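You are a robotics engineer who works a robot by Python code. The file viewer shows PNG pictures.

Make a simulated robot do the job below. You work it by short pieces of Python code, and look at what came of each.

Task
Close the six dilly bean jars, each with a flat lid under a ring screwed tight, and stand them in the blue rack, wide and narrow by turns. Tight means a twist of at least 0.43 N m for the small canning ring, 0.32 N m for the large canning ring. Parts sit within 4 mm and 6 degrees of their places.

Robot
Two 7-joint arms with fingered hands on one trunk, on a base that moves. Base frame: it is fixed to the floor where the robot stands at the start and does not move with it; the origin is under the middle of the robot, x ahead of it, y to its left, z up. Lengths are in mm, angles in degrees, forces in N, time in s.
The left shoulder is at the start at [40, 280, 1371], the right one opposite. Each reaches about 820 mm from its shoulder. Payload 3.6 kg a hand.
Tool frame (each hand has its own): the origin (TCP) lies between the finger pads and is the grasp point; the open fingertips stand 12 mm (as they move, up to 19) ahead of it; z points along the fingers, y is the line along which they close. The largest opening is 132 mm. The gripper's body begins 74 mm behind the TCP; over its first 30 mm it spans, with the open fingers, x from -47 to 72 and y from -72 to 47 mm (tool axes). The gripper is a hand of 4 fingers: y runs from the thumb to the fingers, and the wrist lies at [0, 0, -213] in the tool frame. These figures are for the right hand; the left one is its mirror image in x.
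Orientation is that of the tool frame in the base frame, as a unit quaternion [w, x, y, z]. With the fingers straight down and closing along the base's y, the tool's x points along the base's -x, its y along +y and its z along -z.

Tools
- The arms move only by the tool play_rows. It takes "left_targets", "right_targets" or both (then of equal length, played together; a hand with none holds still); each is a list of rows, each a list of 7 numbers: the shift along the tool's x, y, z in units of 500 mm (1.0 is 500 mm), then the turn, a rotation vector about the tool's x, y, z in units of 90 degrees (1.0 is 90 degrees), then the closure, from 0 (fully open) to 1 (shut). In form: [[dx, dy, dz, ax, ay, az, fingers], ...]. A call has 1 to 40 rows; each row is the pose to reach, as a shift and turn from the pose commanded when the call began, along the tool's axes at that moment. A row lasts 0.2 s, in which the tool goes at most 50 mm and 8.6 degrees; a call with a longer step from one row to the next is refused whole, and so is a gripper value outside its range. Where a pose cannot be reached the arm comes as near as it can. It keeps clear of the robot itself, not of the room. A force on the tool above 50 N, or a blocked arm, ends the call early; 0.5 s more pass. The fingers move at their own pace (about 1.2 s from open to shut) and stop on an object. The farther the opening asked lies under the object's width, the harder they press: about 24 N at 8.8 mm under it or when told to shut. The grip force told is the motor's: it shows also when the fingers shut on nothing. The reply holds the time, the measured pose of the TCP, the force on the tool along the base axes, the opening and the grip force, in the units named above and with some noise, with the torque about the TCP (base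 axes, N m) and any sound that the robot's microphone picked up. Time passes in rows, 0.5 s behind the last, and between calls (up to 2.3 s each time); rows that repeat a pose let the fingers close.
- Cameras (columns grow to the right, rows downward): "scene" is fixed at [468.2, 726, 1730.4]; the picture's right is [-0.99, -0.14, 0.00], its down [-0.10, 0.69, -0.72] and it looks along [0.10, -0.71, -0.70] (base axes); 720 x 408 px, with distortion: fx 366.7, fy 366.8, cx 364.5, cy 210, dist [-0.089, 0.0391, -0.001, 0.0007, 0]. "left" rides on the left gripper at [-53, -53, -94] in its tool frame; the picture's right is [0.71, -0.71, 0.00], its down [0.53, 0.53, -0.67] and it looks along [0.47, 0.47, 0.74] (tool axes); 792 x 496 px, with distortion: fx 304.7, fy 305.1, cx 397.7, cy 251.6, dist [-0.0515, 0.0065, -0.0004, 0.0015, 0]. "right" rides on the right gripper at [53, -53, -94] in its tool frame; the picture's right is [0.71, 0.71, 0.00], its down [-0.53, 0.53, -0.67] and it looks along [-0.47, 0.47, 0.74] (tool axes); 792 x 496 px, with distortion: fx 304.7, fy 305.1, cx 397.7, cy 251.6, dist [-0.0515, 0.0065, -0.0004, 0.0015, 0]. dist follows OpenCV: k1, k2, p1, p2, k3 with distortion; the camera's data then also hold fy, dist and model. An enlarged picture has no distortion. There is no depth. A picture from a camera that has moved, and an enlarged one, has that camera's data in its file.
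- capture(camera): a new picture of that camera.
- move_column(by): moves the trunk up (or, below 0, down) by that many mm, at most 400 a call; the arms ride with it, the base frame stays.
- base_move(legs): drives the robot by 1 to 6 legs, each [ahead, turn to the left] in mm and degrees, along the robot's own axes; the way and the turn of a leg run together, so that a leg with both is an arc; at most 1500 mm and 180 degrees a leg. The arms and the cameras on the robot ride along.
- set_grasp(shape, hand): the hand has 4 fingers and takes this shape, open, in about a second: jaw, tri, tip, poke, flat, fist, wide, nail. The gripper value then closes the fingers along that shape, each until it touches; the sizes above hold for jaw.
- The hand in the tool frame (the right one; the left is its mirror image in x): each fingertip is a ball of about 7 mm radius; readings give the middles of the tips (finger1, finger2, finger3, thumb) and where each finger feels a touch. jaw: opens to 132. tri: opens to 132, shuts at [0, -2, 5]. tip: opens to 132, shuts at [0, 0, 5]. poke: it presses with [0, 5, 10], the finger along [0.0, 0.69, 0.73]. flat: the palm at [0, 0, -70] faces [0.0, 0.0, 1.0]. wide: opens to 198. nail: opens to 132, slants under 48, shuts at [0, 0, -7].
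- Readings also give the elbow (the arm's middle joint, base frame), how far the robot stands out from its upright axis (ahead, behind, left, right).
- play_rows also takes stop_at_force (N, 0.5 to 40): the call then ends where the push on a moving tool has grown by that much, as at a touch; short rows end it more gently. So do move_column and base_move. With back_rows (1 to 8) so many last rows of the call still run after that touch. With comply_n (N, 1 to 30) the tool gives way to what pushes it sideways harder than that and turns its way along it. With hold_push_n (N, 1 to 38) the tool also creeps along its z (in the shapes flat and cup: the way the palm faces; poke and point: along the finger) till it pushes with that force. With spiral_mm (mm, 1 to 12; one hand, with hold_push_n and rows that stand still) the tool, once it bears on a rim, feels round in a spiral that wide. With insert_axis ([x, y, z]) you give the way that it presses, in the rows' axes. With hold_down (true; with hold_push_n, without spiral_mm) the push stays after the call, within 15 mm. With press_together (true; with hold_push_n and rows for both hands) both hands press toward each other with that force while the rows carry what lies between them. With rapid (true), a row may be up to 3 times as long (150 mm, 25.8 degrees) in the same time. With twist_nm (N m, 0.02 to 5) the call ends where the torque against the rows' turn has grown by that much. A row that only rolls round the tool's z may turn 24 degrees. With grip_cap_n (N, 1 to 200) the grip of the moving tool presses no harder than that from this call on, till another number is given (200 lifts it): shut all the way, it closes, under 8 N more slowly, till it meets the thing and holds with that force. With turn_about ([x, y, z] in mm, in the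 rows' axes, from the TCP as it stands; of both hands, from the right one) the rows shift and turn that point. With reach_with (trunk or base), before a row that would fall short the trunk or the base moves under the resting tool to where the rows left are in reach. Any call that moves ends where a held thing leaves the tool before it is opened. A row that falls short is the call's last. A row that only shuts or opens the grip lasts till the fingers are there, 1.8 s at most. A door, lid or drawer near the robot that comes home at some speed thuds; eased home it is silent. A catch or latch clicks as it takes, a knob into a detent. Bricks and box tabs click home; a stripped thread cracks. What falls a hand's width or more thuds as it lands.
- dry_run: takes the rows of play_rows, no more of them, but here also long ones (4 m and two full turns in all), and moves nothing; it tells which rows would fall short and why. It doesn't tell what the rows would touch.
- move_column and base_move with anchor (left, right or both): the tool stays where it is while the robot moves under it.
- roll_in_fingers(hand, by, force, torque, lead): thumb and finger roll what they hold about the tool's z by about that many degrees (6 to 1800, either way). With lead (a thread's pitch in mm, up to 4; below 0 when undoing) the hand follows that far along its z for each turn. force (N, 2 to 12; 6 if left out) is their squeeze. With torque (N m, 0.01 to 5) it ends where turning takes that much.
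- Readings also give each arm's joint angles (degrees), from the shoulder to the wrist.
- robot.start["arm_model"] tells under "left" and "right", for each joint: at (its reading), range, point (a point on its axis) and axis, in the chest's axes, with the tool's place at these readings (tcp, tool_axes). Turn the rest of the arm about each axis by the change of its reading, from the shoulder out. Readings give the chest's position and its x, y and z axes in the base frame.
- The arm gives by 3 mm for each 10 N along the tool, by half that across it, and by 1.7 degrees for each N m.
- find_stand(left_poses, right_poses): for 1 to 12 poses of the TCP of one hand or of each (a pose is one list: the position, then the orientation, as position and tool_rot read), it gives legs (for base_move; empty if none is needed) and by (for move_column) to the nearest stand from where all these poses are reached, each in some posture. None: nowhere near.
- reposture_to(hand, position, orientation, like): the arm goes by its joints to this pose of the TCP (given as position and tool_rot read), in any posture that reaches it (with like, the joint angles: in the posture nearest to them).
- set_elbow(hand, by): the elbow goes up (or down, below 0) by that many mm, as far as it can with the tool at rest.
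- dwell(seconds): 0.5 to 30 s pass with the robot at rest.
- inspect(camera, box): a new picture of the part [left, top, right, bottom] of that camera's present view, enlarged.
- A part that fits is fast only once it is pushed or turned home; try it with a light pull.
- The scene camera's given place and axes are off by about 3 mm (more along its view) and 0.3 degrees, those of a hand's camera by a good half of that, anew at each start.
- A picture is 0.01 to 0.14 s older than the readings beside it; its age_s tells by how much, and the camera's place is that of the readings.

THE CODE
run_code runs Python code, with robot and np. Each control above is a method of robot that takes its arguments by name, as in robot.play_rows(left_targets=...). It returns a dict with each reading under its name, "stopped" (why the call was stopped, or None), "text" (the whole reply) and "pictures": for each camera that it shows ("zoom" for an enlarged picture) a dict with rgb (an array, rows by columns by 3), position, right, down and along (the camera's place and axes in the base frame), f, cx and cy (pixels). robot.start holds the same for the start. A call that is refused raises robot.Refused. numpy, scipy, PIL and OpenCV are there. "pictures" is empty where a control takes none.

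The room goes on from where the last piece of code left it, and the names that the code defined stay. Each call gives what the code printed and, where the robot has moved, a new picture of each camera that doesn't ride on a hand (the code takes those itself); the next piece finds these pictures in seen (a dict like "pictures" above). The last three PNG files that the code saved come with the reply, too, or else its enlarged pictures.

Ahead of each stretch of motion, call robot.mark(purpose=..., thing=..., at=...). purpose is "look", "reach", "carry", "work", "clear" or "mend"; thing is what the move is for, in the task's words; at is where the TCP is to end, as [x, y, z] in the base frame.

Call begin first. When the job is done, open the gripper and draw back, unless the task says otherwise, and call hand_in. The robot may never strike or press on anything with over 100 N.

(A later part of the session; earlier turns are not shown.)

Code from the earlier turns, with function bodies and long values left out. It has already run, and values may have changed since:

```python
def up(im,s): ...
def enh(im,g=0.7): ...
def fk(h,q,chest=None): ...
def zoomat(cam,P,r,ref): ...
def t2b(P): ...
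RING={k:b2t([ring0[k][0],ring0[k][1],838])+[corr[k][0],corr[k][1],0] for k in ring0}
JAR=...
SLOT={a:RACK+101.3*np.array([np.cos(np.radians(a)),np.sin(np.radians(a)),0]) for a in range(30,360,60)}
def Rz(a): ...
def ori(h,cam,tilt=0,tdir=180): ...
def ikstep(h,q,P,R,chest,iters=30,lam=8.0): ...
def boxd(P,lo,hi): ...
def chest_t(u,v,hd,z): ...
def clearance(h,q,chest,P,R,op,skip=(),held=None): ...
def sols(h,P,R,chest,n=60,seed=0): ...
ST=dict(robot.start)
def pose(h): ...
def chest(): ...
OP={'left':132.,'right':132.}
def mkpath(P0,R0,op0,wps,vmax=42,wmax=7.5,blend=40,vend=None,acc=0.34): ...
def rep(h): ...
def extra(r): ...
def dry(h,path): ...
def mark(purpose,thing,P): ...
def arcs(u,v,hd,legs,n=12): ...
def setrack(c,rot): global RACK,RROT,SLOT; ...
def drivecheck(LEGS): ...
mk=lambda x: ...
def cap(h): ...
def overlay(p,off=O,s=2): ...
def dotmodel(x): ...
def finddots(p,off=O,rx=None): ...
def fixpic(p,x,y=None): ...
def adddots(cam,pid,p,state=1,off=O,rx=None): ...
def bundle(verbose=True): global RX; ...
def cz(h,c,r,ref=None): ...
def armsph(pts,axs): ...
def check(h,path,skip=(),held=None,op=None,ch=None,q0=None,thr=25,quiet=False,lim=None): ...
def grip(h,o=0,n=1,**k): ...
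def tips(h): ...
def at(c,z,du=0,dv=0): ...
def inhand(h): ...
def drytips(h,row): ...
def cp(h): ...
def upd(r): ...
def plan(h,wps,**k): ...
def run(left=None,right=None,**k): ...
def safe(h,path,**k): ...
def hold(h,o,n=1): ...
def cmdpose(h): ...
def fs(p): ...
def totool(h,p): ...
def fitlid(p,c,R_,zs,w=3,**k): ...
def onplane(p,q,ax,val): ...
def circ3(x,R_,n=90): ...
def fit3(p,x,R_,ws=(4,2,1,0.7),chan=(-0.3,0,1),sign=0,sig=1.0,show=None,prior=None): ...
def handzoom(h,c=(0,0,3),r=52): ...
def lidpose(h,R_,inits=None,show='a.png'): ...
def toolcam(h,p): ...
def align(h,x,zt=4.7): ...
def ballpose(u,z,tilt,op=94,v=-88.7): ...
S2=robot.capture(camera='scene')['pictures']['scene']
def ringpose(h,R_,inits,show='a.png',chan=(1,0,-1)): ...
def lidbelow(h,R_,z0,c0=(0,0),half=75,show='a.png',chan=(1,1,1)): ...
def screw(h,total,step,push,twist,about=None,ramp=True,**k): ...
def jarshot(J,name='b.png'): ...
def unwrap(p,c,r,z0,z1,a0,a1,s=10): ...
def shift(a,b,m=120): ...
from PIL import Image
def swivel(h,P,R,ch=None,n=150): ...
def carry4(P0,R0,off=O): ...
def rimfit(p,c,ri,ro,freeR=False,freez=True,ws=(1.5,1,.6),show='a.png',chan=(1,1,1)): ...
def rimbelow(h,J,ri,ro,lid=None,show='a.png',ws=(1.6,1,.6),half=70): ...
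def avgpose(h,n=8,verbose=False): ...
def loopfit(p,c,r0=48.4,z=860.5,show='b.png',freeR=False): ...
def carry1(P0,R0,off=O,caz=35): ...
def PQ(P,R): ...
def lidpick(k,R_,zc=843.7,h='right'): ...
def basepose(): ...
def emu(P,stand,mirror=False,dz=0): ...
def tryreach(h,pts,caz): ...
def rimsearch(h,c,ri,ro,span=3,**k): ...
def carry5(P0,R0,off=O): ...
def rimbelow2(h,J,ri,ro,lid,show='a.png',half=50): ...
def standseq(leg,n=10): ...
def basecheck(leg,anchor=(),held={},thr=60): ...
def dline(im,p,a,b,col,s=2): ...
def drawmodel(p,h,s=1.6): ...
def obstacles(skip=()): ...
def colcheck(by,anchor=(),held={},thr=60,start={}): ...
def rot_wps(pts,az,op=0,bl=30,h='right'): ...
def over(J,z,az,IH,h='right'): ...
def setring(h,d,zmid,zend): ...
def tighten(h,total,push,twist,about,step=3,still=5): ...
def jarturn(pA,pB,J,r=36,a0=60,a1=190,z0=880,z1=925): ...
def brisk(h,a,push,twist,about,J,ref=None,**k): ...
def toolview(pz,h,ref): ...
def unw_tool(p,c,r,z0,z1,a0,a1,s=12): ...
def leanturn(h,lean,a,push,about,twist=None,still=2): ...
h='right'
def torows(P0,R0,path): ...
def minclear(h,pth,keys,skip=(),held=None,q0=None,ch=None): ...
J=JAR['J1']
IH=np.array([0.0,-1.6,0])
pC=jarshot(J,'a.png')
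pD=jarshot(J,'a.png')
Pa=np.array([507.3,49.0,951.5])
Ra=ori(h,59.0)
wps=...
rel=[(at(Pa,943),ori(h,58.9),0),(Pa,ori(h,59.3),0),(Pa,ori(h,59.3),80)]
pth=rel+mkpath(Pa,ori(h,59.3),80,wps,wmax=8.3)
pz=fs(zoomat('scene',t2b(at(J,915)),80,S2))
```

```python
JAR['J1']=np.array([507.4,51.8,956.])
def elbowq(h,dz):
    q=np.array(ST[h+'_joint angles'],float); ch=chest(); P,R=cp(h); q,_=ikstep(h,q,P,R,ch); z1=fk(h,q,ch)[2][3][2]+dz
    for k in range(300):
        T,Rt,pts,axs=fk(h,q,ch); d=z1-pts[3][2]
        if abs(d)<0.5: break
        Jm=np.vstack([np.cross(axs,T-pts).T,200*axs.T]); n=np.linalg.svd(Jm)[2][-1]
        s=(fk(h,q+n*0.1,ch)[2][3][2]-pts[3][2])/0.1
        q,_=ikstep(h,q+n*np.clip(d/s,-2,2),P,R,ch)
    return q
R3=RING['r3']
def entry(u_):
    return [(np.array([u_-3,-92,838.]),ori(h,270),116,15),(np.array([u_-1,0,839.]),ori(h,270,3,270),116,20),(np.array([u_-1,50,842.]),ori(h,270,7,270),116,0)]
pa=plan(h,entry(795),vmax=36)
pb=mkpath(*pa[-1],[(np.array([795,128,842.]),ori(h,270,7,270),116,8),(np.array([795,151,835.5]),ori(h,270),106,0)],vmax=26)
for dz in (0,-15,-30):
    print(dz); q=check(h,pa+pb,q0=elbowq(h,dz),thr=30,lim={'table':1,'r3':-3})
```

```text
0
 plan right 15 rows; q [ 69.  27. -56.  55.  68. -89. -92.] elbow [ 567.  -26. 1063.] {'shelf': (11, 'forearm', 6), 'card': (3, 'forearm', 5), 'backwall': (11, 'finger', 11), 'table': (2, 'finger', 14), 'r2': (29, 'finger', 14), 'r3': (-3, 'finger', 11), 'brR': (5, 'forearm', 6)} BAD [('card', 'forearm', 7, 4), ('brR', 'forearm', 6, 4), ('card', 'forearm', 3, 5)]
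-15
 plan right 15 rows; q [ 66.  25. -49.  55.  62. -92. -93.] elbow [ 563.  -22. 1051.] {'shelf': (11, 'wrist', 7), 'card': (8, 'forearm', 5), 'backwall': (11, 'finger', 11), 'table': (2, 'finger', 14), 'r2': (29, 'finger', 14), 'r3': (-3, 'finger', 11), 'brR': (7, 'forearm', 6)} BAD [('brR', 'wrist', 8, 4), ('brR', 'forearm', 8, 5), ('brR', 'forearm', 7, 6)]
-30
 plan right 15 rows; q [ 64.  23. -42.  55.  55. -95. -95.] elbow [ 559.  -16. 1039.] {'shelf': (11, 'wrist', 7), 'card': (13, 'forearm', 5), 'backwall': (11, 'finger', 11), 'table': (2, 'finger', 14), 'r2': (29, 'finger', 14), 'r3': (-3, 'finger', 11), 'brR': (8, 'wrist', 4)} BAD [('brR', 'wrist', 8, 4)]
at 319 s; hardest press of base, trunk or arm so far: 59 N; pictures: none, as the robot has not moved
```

```python
mark('reach','large canning ring',[795,151,835.5])
r=upd(robot.set_elbow(hand='right',by=-28)); rep(h)
pa=plan(h,entry(795),vmax=36)
safe(h,pa,thr=30,lim={'table':1,'brR':6})
r=run(right=pa)
pz=cz(h,RING['r3'],65); x=rimfit(pz,RING['r3'],37.3,42.8,ws=(3,1.5,1,.6),chan=(1,0,-1)); x=rimfit(pz,x,37.3,42.8,freeR=True,ws=(1,.6),chan=(1,0,-1))
Image.fromarray(up(cap(h)['rgb'],1.6)).save('b.png')
```

```text
right t=319.5 P [ 784.  -125.6  841.8] cam -91.0 z-lean [0. 0.] F [-0.1  0.2 -0.4] M [ 0.02 -0.02  0.04] w 116.1 g 0.0 q [  50.   52.  -34.   64.   65.  -94. -117.] E [ 501. -184. 1049.] | stop: None
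 plan right 8 rows; q [  55.   37.  -36.   66.   64.  -94. -102.] elbow [ 537. -107. 1030.] {'shelf': (11, 'wrist', 7), 'card': (12, 'forearm', 5), 'backwall': (12, 'finger', 4), 'table': (3, 'finger', 6), 'r3': (19, 'finger', 7), 'brR': (8, 'wrist', 4)} ok []
right t=321.6 P [794.8  48.7 839.5] cam -90.1 z-lean [-0.1  6.8] F [0.7 0.4 0. ] M [-0.01 -0.   -0.02] w 116.1 g 0.0 q [  56.   37.  -36.   65.   63.  -94. -103.] E [ 537. -109. 1028.] | stop: None
   cmd [794.2  49.9 841.6] cam -90.0
  rim [796.1 147.1 838.5  37.3  42.8] 70
  rim [784.7   2.7 925.2  40.   40.1] 240
at 322 s; hardest press of base, trunk or arm so far: 59 N; pictures: scene, a.png, b.png
```

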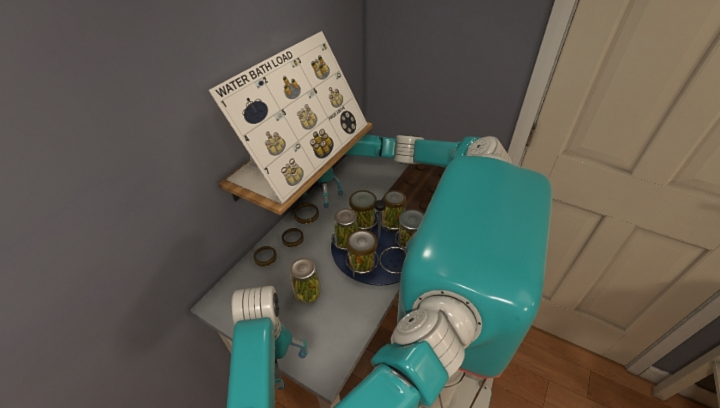

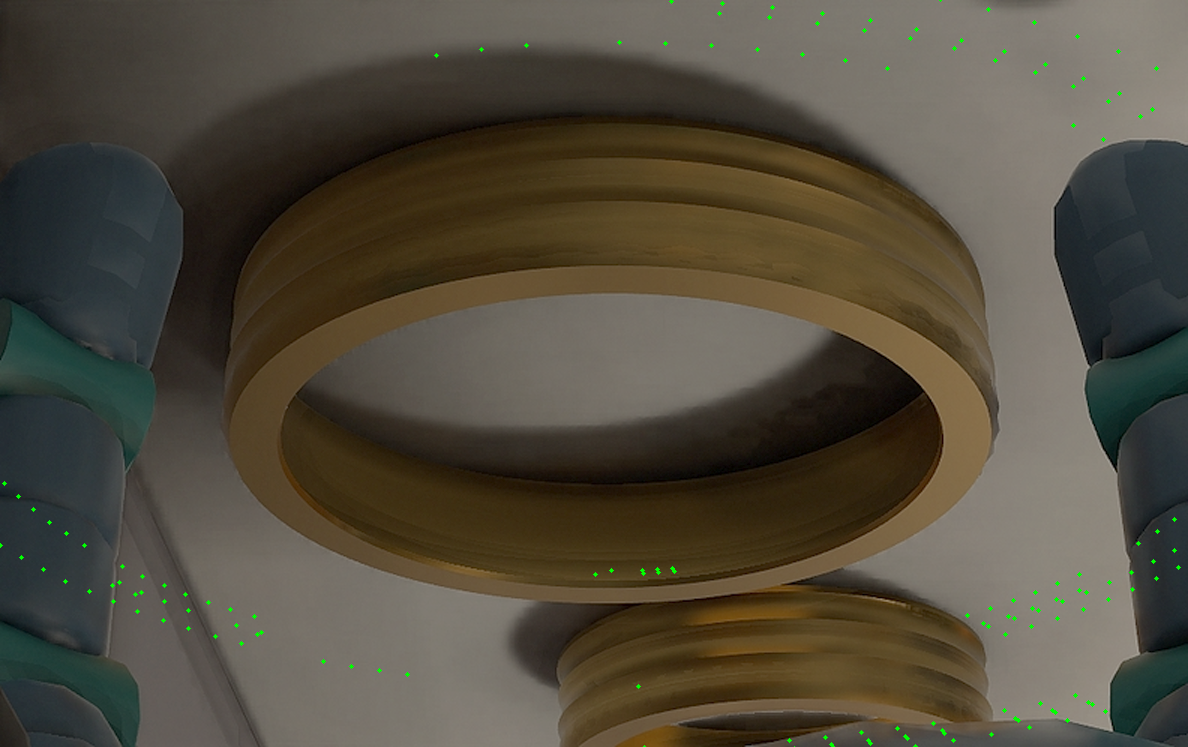

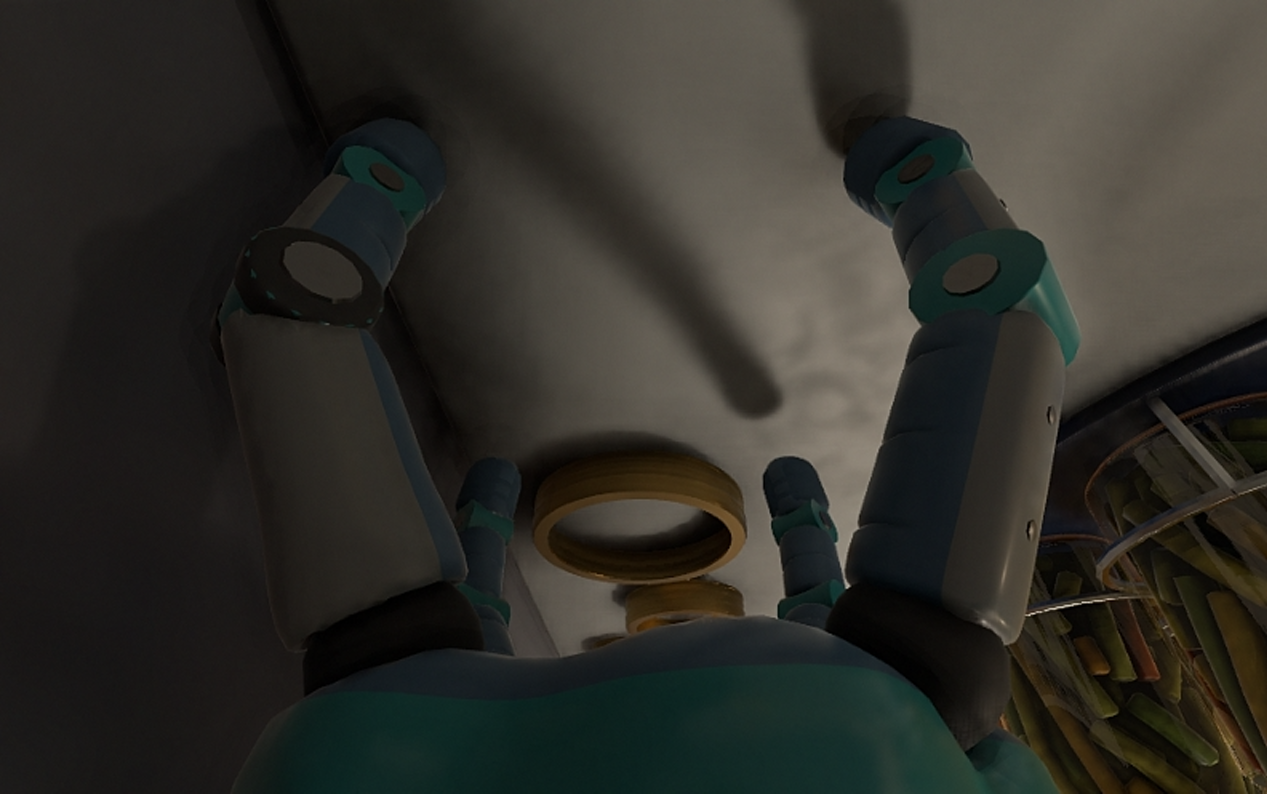

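```python
res=[]
for v0 in (147,149,151):
    for z0 in (837,838.5):
        try:
            xx=rimfit(pz,[796.1,v0,z0],37.3,43.0,ws=(2,1,.6),chan=(1,0,-1),show=None); res.append(xx)
        except Exception as e: print(e)
x=rimfit(pz,np.median(res,0),37.3,43.0,ws=(1,.6),chan=(1,0,-1))
```

```text
rim [795.5 144.3 838.3  37.3  43. ] 62
  rim [796.1 147.8 838.1  37.3  43. ] 71
  rim [796.1 147.8 838.1  37.3  43. ] 70
  rim [796.5 154.1 837.   37.3  43. ] 80
  rim [795.9 151.  836.9  37.3  43. ] 55
  rim [796.3 153.2 838.1  37.3  43. ] 101
  rim [796.4 149.5 837.9  37.3  43. ] 60
at 322 s; hardest press of base, trunk or arm so far: 59 N; pictures: a.png
```

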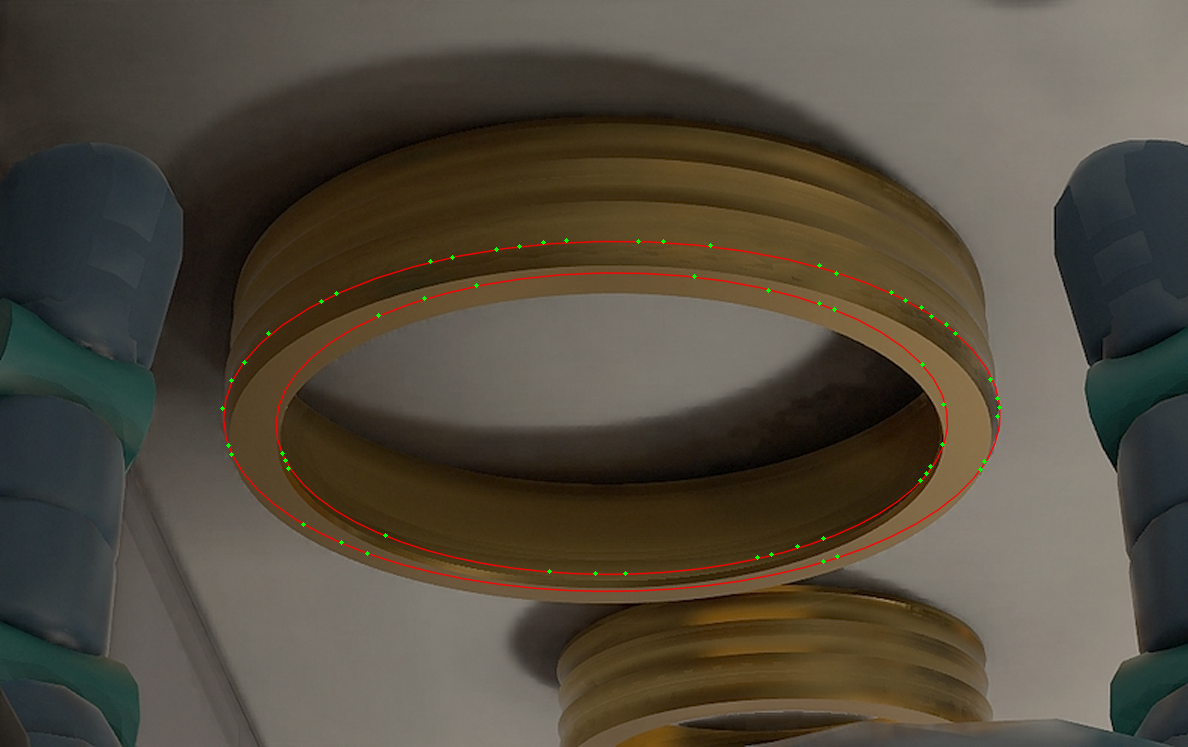

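```python
RING['r3']=np.array([796.1,152.3,837.8])
pb=plan(h,[(np.array([795.4,75,845.]),ori(h,270,7,270),124,10),(np.array([795.4,128,845.]),ori(h,270,7,270),124,8),(np.array([795.4,152.3,836.]),ori(h,270),112,0)],vmax=26)
safe(h,pb,thr=30,lim={'table':1,'r3':-2,'backwall':6,'shelf':7})
r=run(right=pb)
pz=cz(h,RING['r3'],62); x=rimfit(pz,RING['r3'],37.3,43,ws=(3,1.5,1,.6),chan=(1,0,-1))
```

```text
plan right 7 rows; q [ 64.  23. -44.  56.  57. -95. -94.] elbow [ 561.  -17. 1041.] {'shelf': (8, 'wrist', 2), 'card': (12, 'forearm', 2), 'backwall': (8, 'finger', 3), 'table': (3, 'finger', 6), 'r2': (26, 'finger', 6), 'r3': (2, 'finger', 3), 'brR': (11, 'forearm', 0)} ok []
right t=323.5 P [794.5 153.2 836.6] cam -90.0 z-lean [0.  0.2] F [-0.4  0.1  0.3] M [-0.02 -0.03  0.  ] w 105.8 g 0.1 q [ 64.  23. -44.  56.  56. -95. -94.] E [ 557.  -18. 1042.] | stop: None
   cmd [795.3 152.2 835.9] cam -90.0
  rim [797.3 152.2 837.9  37.3  43. ] 112
at 324 s; hardest press of base, trunk or arm so far: 59 N; pictures: scene, a.png
```

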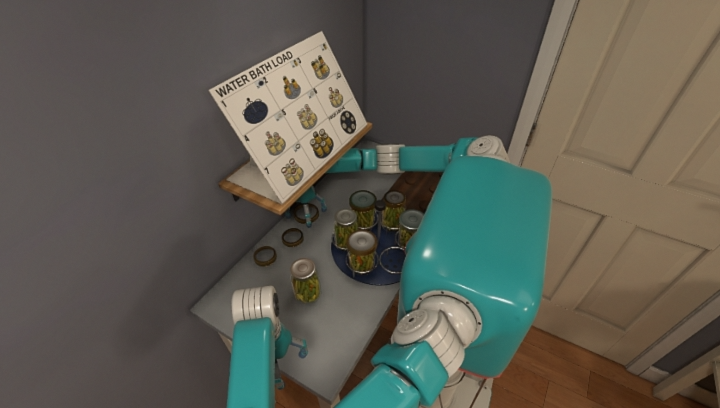

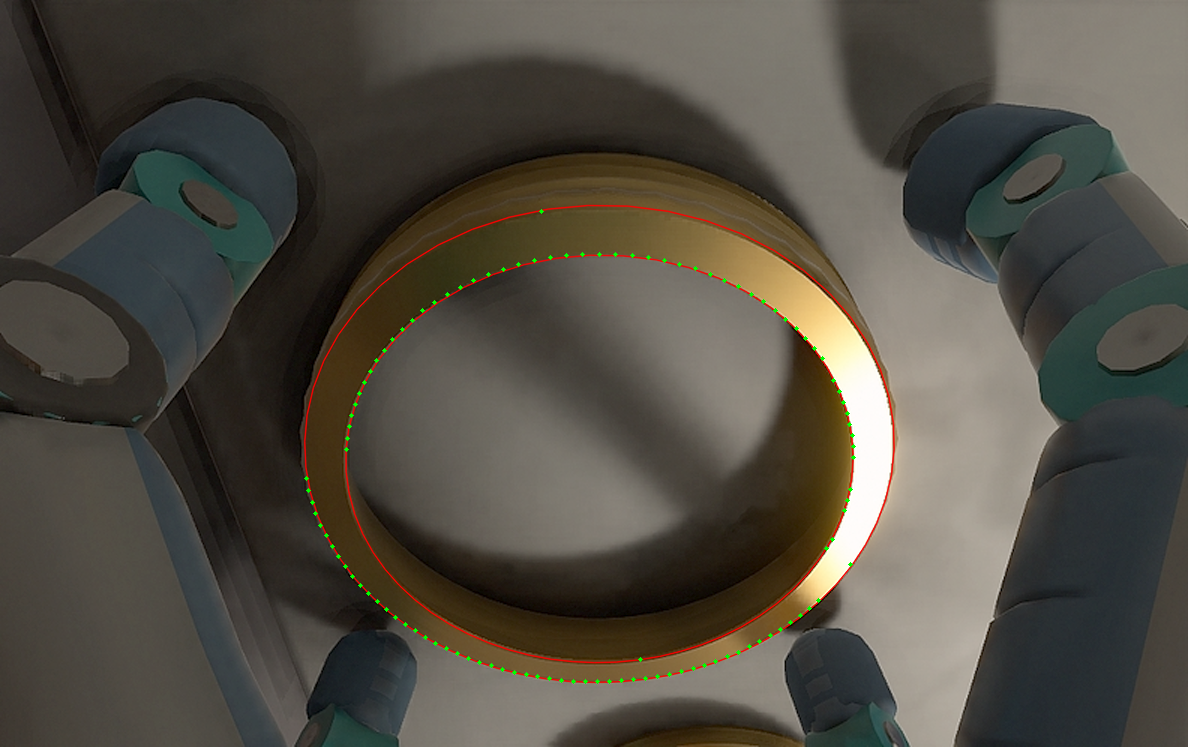

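```python
P0,R0=cp(h); T=P0+[1.2,0.3,-0.7]
r=run(right=[(T,R0,94),(T,R0,0),(T,R0,0)],grip_cap_n=200); tips(h)
f=ringpose(h,37.3,[np.array([0,-1.5,-3.,0,0]),np.array([1,0,-2.,0,0]),np.array([-1,-1,-2.,0,0])])
print(basepose(),chest()[0])
for hd_ in (-14,-17,-20):
    ch=standseq([0,hd_])[-1]
    for s_,nm in ((1,'L'),(-1,'R')):
        sh=ch[0]+ch[1]@[38,275*s_,26]; hd=np.degrees(np.arctan2(ch[1][1,0],ch[1][0,0]))
        print(hd_,nm,sh.round(0),{k:(round(np.linalg.norm(v[:2]-sh[:2])),round(-s_*(np.degrees(np.arctan2(*(v[:2]-sh[:2])[::-1]))-hd))) for k,v in {**JAR,**RING,'S150':SLOT[150]}.items() if np.linalg.norm(v[:2]-sh[:2])<620})
```

```text
right t=325.6 P [797.  152.2 834.1] cam -90.0 z-lean [0.  0.2] F [-0.4  0.1  0.8] M [-0.01 -0.02  0.01] w 79.9 g 24.0 q [ 65.  23. -44.  55.  56. -95. -95.] E [ 558.  -15. 1044.] | stop: None
   cmd [796.6 152.7 835.1] cam -90.0
  extra: {'left_mean force': [0.05, 0.03, -0.22], 'right_mean force': [0.3, 0.23, -0.09], 'right_touch': [[43.6, -0.1, 4.8], [0.6, 42.7, 5.0], [-44.5, -0.1, 5.0], [0.0, -44.3, 5.5]]}
  tips [[47.0, -0.3, 4.8], [-0.1, 46.3, 4.5], [-47.5, 0.3, 5.4], [0.3, -47.4, 5.3]] centre [-0.3 -0.5] R-7 40.1 world [797.6 152.  834.1]
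  in hand [-0.3 -0.7 -2.4 -0.4  0.7] 97 0.07
(np.float64(196.69819079667704), np.float64(267.5920808568782), 5.799999999999999) [ 204.5  272.  1145.4]
-14 L [ 283.  555. 1171.] {'J1': (551, 58), 'J2': (378, 45), 'J3': (346, 16), 'J4': (475, 40), 'J5': (473, 65), 'J6': (551, 47), 'r1': (546, 11), 'r2': (567, 23), 'S150': (378, 60)}
-14 R [ 204.   11. 1171.] {'J1': (306, 16), 'J2': (390, 47), 'J3': (564, 54), 'J4': (436, 34), 'J5': (235, 31), 'J6': (401, 21), 'r2': (620, 32), 'r3': (609, 22), 'S150': (291, 50)}
-17 L [ 297.  554. 1171.] {'J1': (545, 56), 'J2': (369, 44), 'J3': (332, 14), 'J4': (465, 39), 'J5': (468, 64), 'J6': (542, 46), 'r1': (532, 9), 'r2': (554, 20), 'S150': (372, 59)}
-17 R [ 190.   15. 1171.] {'J1': (319, 18), 'J2': (399, 48), 'J3': (571, 56), 'J4': (447, 36), 'J5': (246, 32), 'J6': (413, 23), 'S150': (299, 50)}
-20 L [ 312.  553. 1171.] {'J1': (538, 54), 'J2': (359, 42), 'J3': (318, 12), 'J4': (454, 37), 'J5': (463, 62), 'J6': (533, 44), 'r1': (517, 6), 'r2': (541, 18), 'S150': (366, 58)}
-20 R [ 177.   19. 1171.] {'J1': (332, 20), 'J2': (407, 49), 'J3': (578, 57), 'J4': (458, 37), 'J5': (257, 33), 'J6': (426, 25), 'S150': (307, 51)}
at 326 s; hardest press of base, trunk or arm so far: 59 N; pictures: scene, a.png
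```

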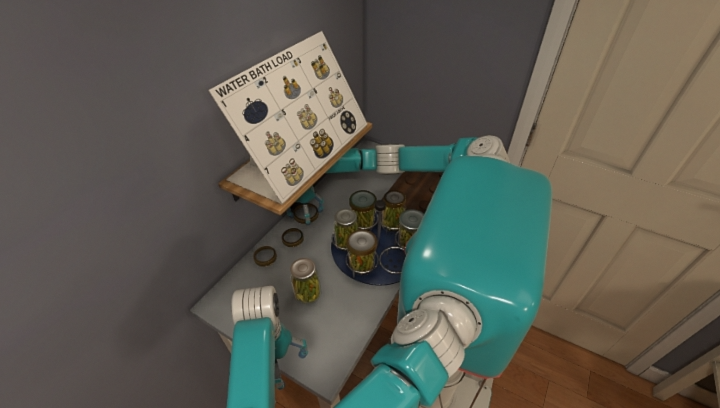

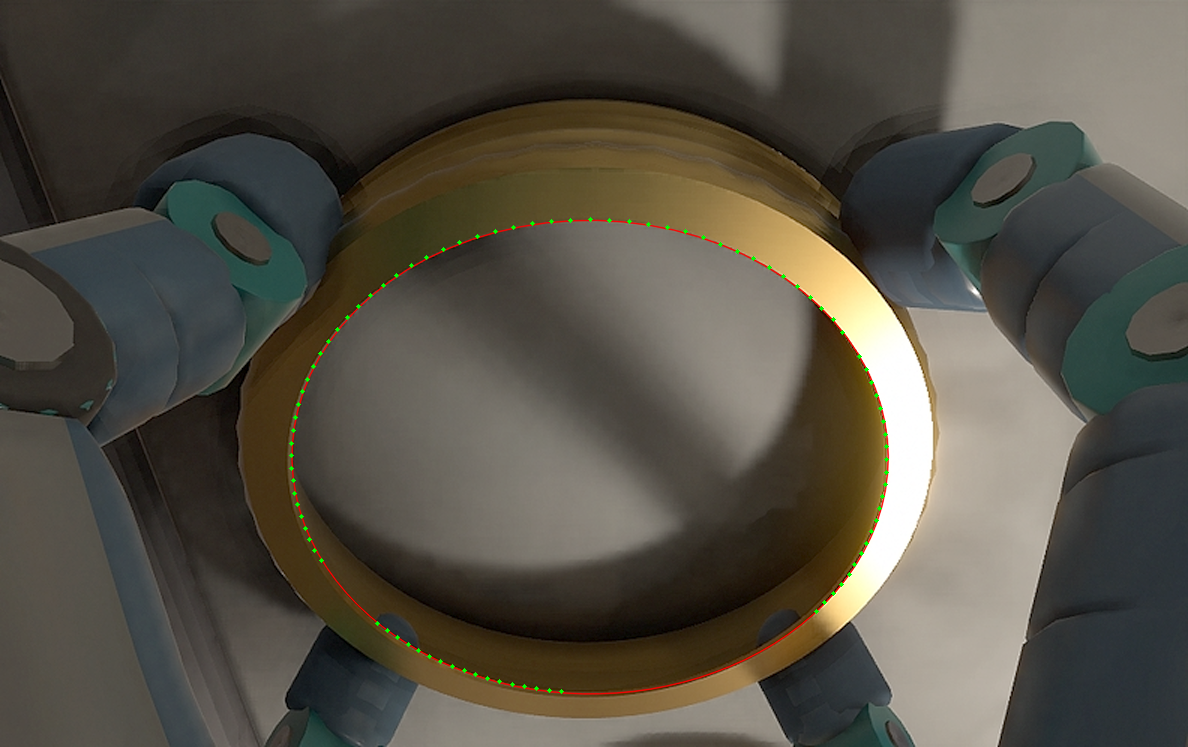

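```python
RING.pop('r3',None); HRL=(43,-3,14); IH=np.array([-0.3,-0.6,0])
P0,R0=cp(h)
wps=[(P0+[-1,-8,4.5],R0,0,3),(np.array([790,-30,839.]),ori(h,270),0,20),(np.array([786,-122,841.]),ori(h,270),0,22),(np.array([722,-127,872.]),ori(h,275),0,30),(np.array([616,-114,935.]),ori(h,280),0,30),(np.array([560,-25,995.]),ori(h,298),0,35),(np.array([540,62,997.]),ori(h,322),0,0)]
pth=plan(h,wps)
safe(h,pth,op=80,held=HRL,thr=40,lim={'table':1,'rightwall':15,'brR':6})
mark('carry','large canning ring',pth[-1][0]); r=run(right=pth)
print({k:v for k,v in ST.items() if 'stand' in k or 'out' in k or 'base' in k})
basecheck([-15,-19],held={'right':HRL})
```

```text
plan right 20 rows; q [  56.   59.  -32.  135.   95. -114.  -98.] elbow [ 504. -200. 1093.] {'shelf': (13, 'wrist', 10), 'card': (11, 'forearm', 4), 'backwall': (20, 'finger', 0), 'rightwall': (21, 'elbow', 12), 'table': (5, 'held', 5), 'knob': (24, 'finger', 19), 'J1': (20, 'held', 15), 'J6': (32, 'held', 17), 'brR': (8, 'wrist', 5)} ok []
right t=330.1 P [538.9  61.8 997.6] cam -38.1 z-lean [-0.2 -0.3] F [-0.9 -0.   0.2] M [-0.02 -0.01 -0.01] w 79.7 g 24.2 q [  66.   68.  -46.  136.   98. -101. -100.] E [ 496. -220. 1152.] | stop: None
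   cmd [540.1  61.9 997.1] cam -38.0
  extra: {'right_touch': [[42.9, -0.6, 4.0], [-0.2, 43.1, 4.8], [-43.7, 0.2, 5.2], [0.5, -43.8, 5.7]]}
{'stands out': [399.0, 256.0, 640.0, 585.0], "left joints allow a turn about the tool's z of": [260.0, -70.0], "right joints allow a turn about the tool's z of": [270.0, -70.0], 'hardest press of base, trunk or arm so far': '59 N'}
left ends [591. 559. 977.] elbow [ 460.  822. 1180.] q [ 50.  88. -41. 132. -85.  90.  96.] e 0.0 {'J3': (57, 'finger')}
right ends [ 444.  -14. 1006.] elbow [ 309. -263. 1159.] q [  66.   68.  -46.  136.   98. -101. -100.] e 0.0 {'shelf': (37, 'cam'), 'card': (44, 'cam'), 'rightwall': (43, 'elbow'), 'knob': (36, 'finger'), 'J1': (32, 'held'), 'J5': (49, 'held'), 'J6': (42, 'held')}
chest [ 191.9  295.2 1145.7]
at 330 s; hardest press of base, trunk or arm so far: 59 N; pictures: scene
```

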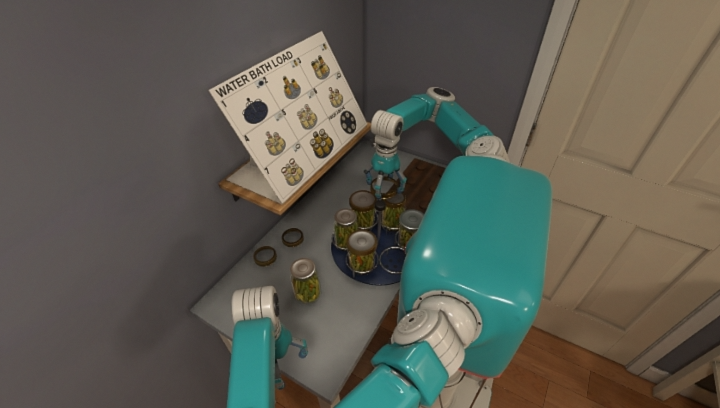

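```python
def standof(leg):
    u,v,hd=basepose(); c0=chest()[0]; rel=Rz(-hd)@(c0-[u,v,0]); ch=standseq(leg)[-1]; o=ch[0]-ch[1]@rel
    return (o[0],o[1],np.degrees(np.arctan2(ch[1][1,0],ch[1][0,0])))
def emutest(h,stand,poses,dz=0):
    hd=basepose()[2]; path=[(emu(P,stand,dz=dz),Rz(hd-stand[2])@R,OP[h]) for P,R in poses]
    return robot.dry_run(**{h+'_targets':torows(*cp(h),path)})['text'].split('\n')[0]
J=JAR['J5']
for leg in ([-15,-19],[-30,-19],[-25,-24]):
    st=standof(leg); print(leg,np.round(st))
    print(emutest('right',st,[(at(J,990,10,-40),ori(h,340)),(at(J,966),ori(h,355))]+[(at(J,945),ori(h,a)) for a in range(355,60,-20)]))
```

```text
[-15, -19] [183. 294. -13.]
every row is in reach
[-30, -19] [169. 295. -13.]
every row is in reach
[-25, -24] [175. 302. -18.]
every row is in reach
at 330 s; hardest press of base, trunk or arm so far: 59 N; pictures: scene
```

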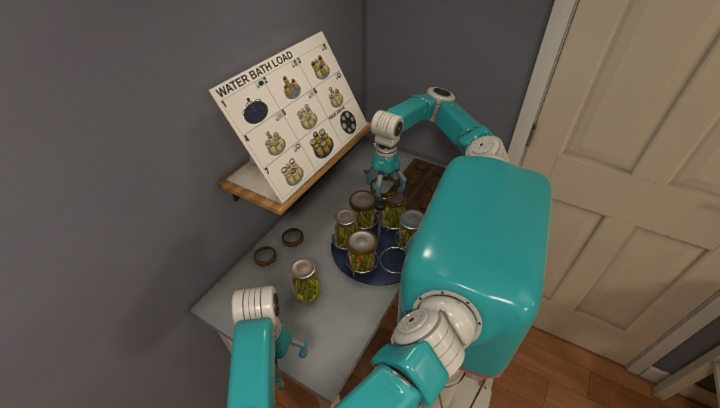

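```python
L='left'
for leg in ([-15,-19],[-25,-24]):
    st=standof(leg); ch=standseq(leg)[-1]; print(leg,np.round(st))
    print(' rings',emutest(L,st,[(np.array([700,520,900.]),ori(L,90)),(np.array([795,470,842.]),ori(L,90)),(at(RING['r1'],835),ori(L,90)),(at(RING['r2'],835),ori(L,90))]))
    print(' J4',emutest(L,st,[(np.array([560,400,990.]),ori(L,90)),(at(JAR['J4'],973),ori(L,150))]+[(at(JAR['J4'],952),ori(L,a)) for a in range(150,-150,-25)]))
    print(' S150',emutest(L,st,[(np.array([560,400,990.]),ori(L,0)),(at(SLOT[150],1000,20,80),ori(L,0)),(at(SLOT[150],1000),ori(L,0)),(at(SLOT[150],951),ori(L,0))]))
    print(' S150 right',emutest('right',st,[(np.array([470,100,1030.]),ori('right',0)),(at(SLOT[150],1000),ori('right',0)),(at(SLOT[150],951),ori('right',0))]))
swivel(L,at(RING['r2'],835.5),ori(L,90),ch=standseq([-15,-19])[-1])
```

```text
[-15, -19] [183. 294. -13.]
 rings every row is in reach
 J4 every row is in reach
 S150 every row is in reach
 S150 right every row is in reach
[-25, -24] [175. 302. -18.]
 rings every row is in reach
 J4 every row is in reach
 S150 every row is in reach
 S150 right every row is in reach
   [ 541.  438. 1011.] [  60.   -1.  -11.   48.   17. -103.  -96.] {'shelf': (18, 'wrist'), 'card': (20, 'forearm'), 'J3': (3, 'elbow'), 'brL': (38, 'forearm')}
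   [ 561.  465. 1029.] [ 63.   8. -31.  48.  39. -98. -88.] {'shelf': (18, 'wrist'), 'card': (17, 'forearm'), 'J3': (19, 'elbow'), 'brL': (26, 'forearm')}
   [ 578.  482. 1057.] [ 69.  14. -51.  48.  60. -91. -81.] {'shelf': (16, 'forearm'), 'card': (8, 'forearm'), 'brL': (12, 'forearm')}
   [ 591.  488. 1097.] [ 77.  19. -73.  49.  82. -81. -78.] {'shelf': (-10, 'forearm'), 'card': (-12, 'forearm'), 'brL': (-12, 'forearm')}
   [ 595.  478. 1138.] [ 86.  20. -96.  49. 104. -71. -78.] {'shelf': (-36, 'forearm'), 'card': (-33, 'forearm'), 'brL': (-36, 'forearm')}
   [ 590.  456. 1171.] [  95.   17. -118.   49.  -53.   61.   97.] {'shelf': (-36, 'forearm'), 'card': (-36, 'forearm'), 'brL': (-25, 'forearm')}
at 330 s; hardest press of base, trunk or arm so far: 59 N; pictures: scene
```

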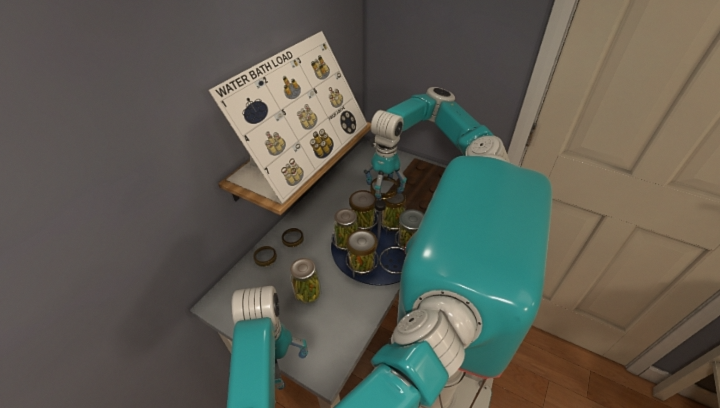

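```python
mark('carry','large canning ring',[440,-16,1000])
r=upd(robot.base_move(legs=[[-16,-20]])); print(r['text'][:300]); rep('right'); rep('left'); print(basepose(),chest()[0]); print(cp('right')[0],cp('left')[0])
pz=fs(zoomat('scene',t2b(np.array([510,150,900.])),190,S2)); Image.fromarray(enh(up(pz['rgb'],1.8))).save('b.png')
```

```text
clock: 332.2
left_position: [744.1, 289.3, 967.0]
left_tool_rot: [0.001, 0.729, -0.685, 0.002]
left_ft_force: [0.1, 0.2, -0.5]
left_moment: [-0.03, -0.01, -0.01]
left_gripper_width: 90.6
left_grasp_force: 0.0
left_shape: jaw
left_fingertips: [[-52.5, -0.4, 4.8], [-0.7, 51.6, 5.2], [51.7, 0.5, 5.6], 
right t=332.2 P [432.4 -25.3 996.5] cam -58.0 z-lean [-0.1 -0.2] F [-0.7  0.6  0.4] M [ 0.01 -0.01  0.05] w 79.7 g 23.5 q [  66.   68.  -46.  136.   98. -101. -100.] E [ 296. -276. 1153.] | stop: None
left t=332.2 P [584.4 543.9 967. ] cam 70.3 z-lean [ 0.2 -0.2] F [ 0.   0.2 -0.5] M [-0.02 -0.02 -0.01] w 90.6 g 0.0 q [ 50.  88. -41. 132. -85.  90.  96.] E [ 464.  804. 1177.] | stop: None
(np.float64(182.02476573152688), np.float64(286.61471466130763), -14.000000000000004) [ 187.5  284.3 1147.8]
[432.  -26.4 996.5] [585.4 544.  966. ]
at 332 s; hardest press of base, trunk or arm so far: 59 N; pictures: scene, b.png
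```

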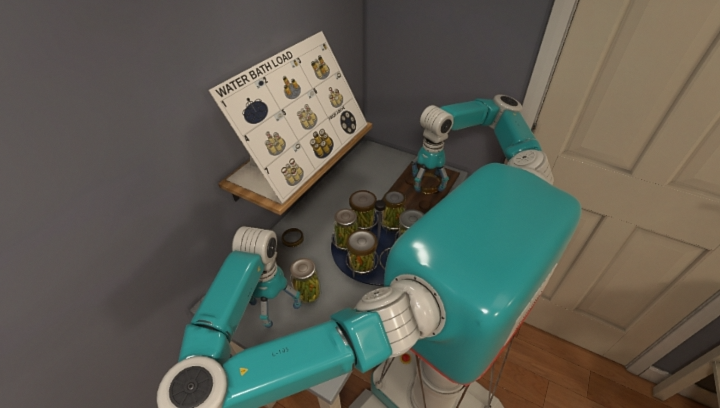

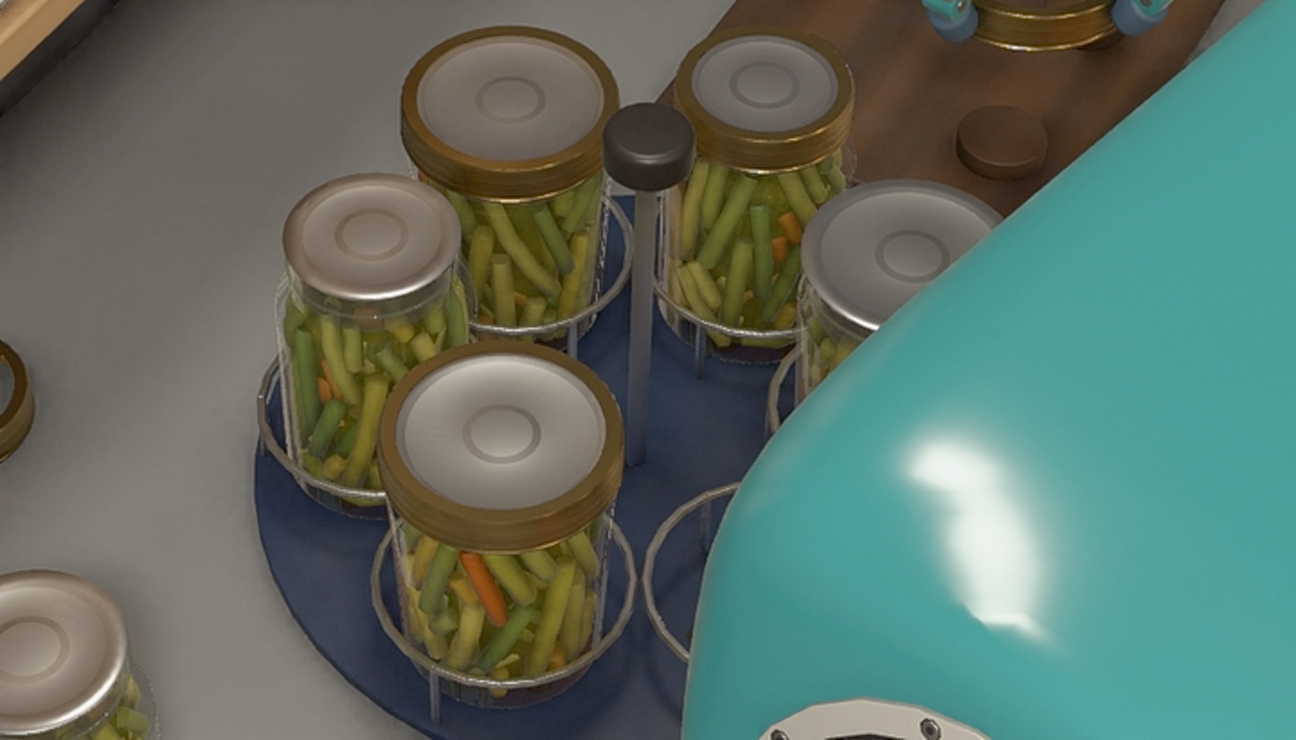

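```python
h='right'; J=JAR['J5']
pth=plan(h,[(at(J,988)-ori(h,352)@IH,ori(h,352),0,12),over(J,966,356,IH)])
safe(h,pth,op=80,held=HRL,thr=40,lim={'J5':0,'rightwall':15})
print(robot.dry_run(right_targets=torows(*cp(h),pth+[over(J,944,a,IH)[:3] for a in range(356,60,-20)]))['text'].split('\n')[0])
mark('carry','large canning ring',at(J,950)); r=run(right=pth); tips(h)
f=ringpose(h,37.3,[np.array([-0.3,-0.7,-2.4,0,0])],show='b.png')
P,R=pose(h); z0=P[2]-J[2]
c,fr=lidbelow(h,41.8,z0,(R.T@(J-P))[:2]); print('lid world',P+R@c,'ring world',P+R@f[:3])
```

```text
plan right 10 rows; q [  73.   41.  -57.  136.   90. -103. -128.] elbow [ 407. -180. 1114.] {'rightwall': (33, 'elbow', 0), 'knob': (24, 'finger', 8), 'J1': (12, 'finger', 9), 'J5': (2, 'held', 9)} ok []
every row is in reach
right t=334.7 P [419.9 101.2 965.5] cam -4.0 z-lean [0.2 0.1] F [-0.4 -0.1 -0.2] M [ 0.05 -0.   -0.01] w 79.7 g 24.1 q [  78.   44.  -62.  136.   91.  -97. -128.] E [ 408. -185. 1142.] | stop: None
   cmd [420.3 102.2 966. ] cam -4.0
  extra: {'right_touch': [[43.9, -1.0, 5.5], [0.4, 43.0, 5.6], [-43.8, 0.3, 4.8], [0.0, -45.0, 4.1]]}
  tips [[47.0, -0.3, 4.8], [-0.1, 46.3, 4.5], [-47.5, 0.3, 5.4], [0.3, -47.4, 5.3]] centre [-0.3 -0.5] R-7 40.1 world [420.2 101.8 965.5]
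  in hand [-0.5 -1.1 -3.1 -0.1 -0.2] 104 0.06
  lid in hand [ 0.5 -0.  18. ] free [-0.2  0.6 18.8] 70
lid world [420.3 100.9 947.5] ring world [420.5 102.3 968.6]
at 335 s; hardest press of base, trunk or arm so far: 59 N; pictures: scene, b.png, a.png
```

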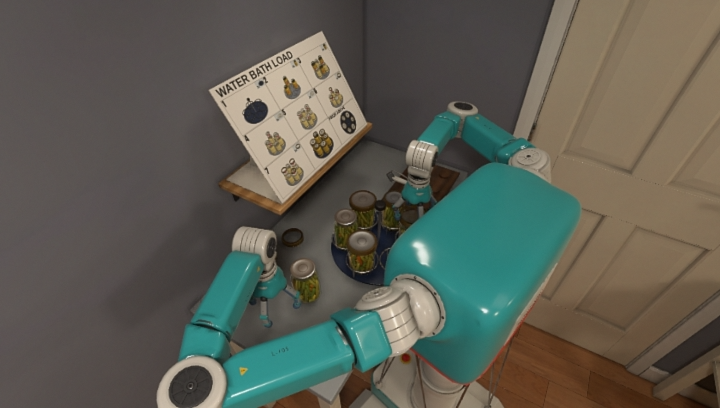

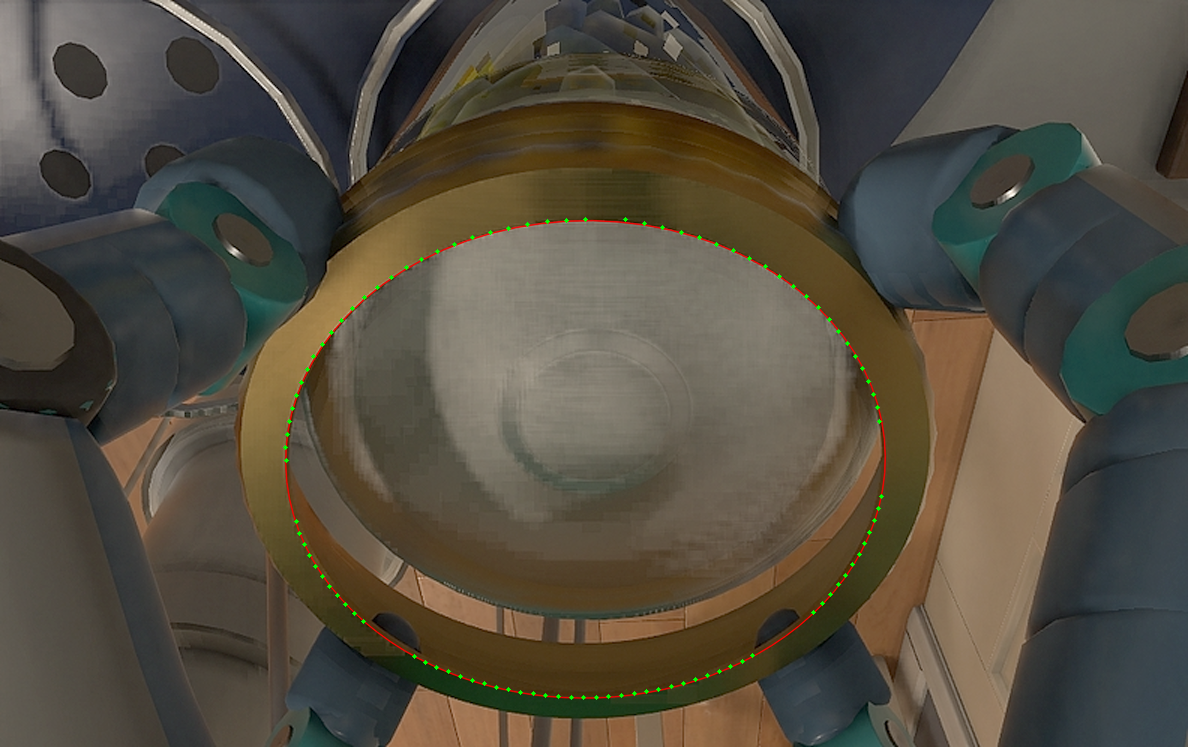

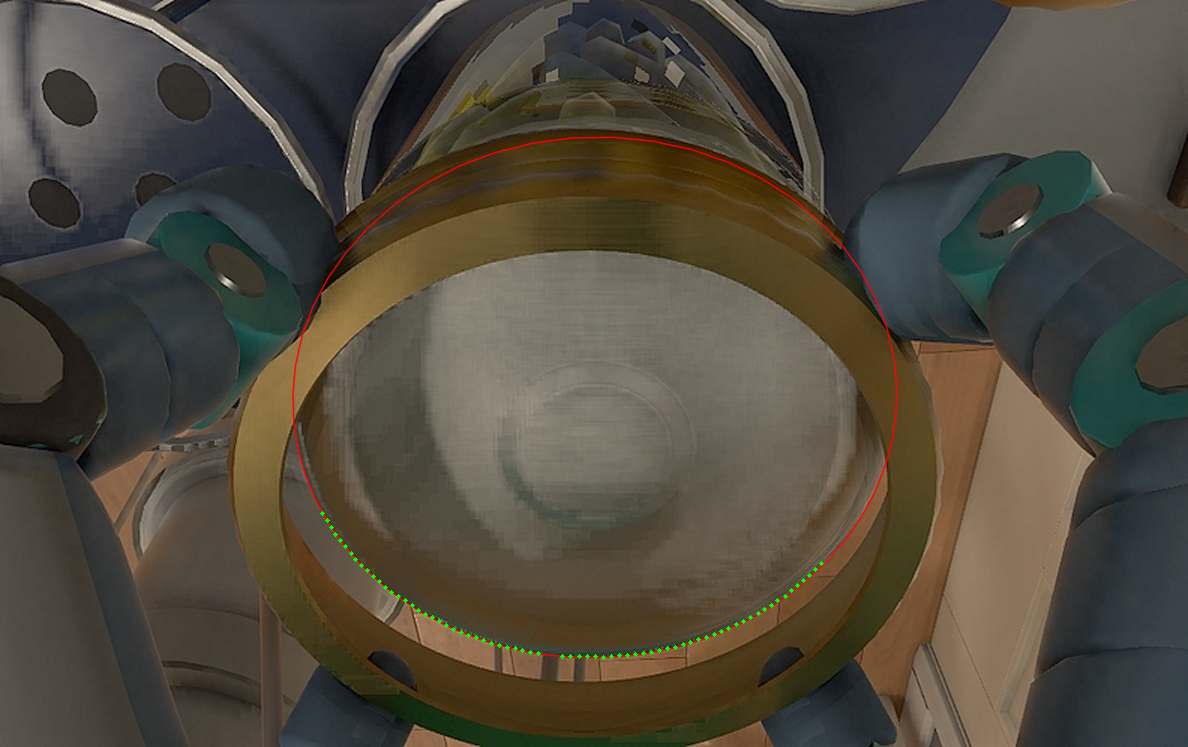

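```python
IH=np.array([-0.4,-0.8,0])
r=setring(h,np.array([-0.3,-1.5]),961,945.5); tips(h)
f=ringpose(h,37.3,[np.array([-0.5,-1.1,-3.1,0,0])],show='b.png')
P,R=pose(h); print('ring world',P+R@f[:3], 'top-lid',(P+R@f[:3])[2]-J[2])
pA=jarshot(J,'a.png')
```

```text
right t=335.8 P [419.  100.3 958.2] cam -4.1 z-lean [0.2 0.1] F [0.1 0.1 0.4] M [-0.01 -0.03  0.02] w 79.6 g 23.3 q [  77.   44.  -63.  137.   90.  -97. -128.] E [ 407. -185. 1139.] | stop: stopped in row 3 (right hand): the force on the tool changed by as much as was asked; the commanded pose now lies on the row's line, as far along as the tool got
   cmd [420.  100.6 960. ] cam -4.0
  extra: {'right_touch': [[42.7, -0.1, 4.5], [0.3, 42.4, 5.2], [-43.7, -0.4, 4.6], [0.2, -45.0, 5.3]], 'stopped in row 3 (right hand)': "the force on the tool changed by as much as was asked; the commanded pose now lies on the row's line, as far along as the tool got"}
  tips [[47.0, -0.3, 4.8], [-0.1, 46.3, 4.5], [-47.5, 0.3, 5.4], [0.3, -47.4, 5.3]] centre [-0.3 -0.5] R-7 40.1 world [419.2 100.9 958.2]
  in hand [-0.5 -1.2 -3.2 -0.1 -0.1] 109 0.07
ring world [419.6 101.4 961.4] top-lid 13.883021413942515
at 336 s; hardest press of base, trunk or arm so far: 59 N; pictures: scene, b.png, a.png
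```

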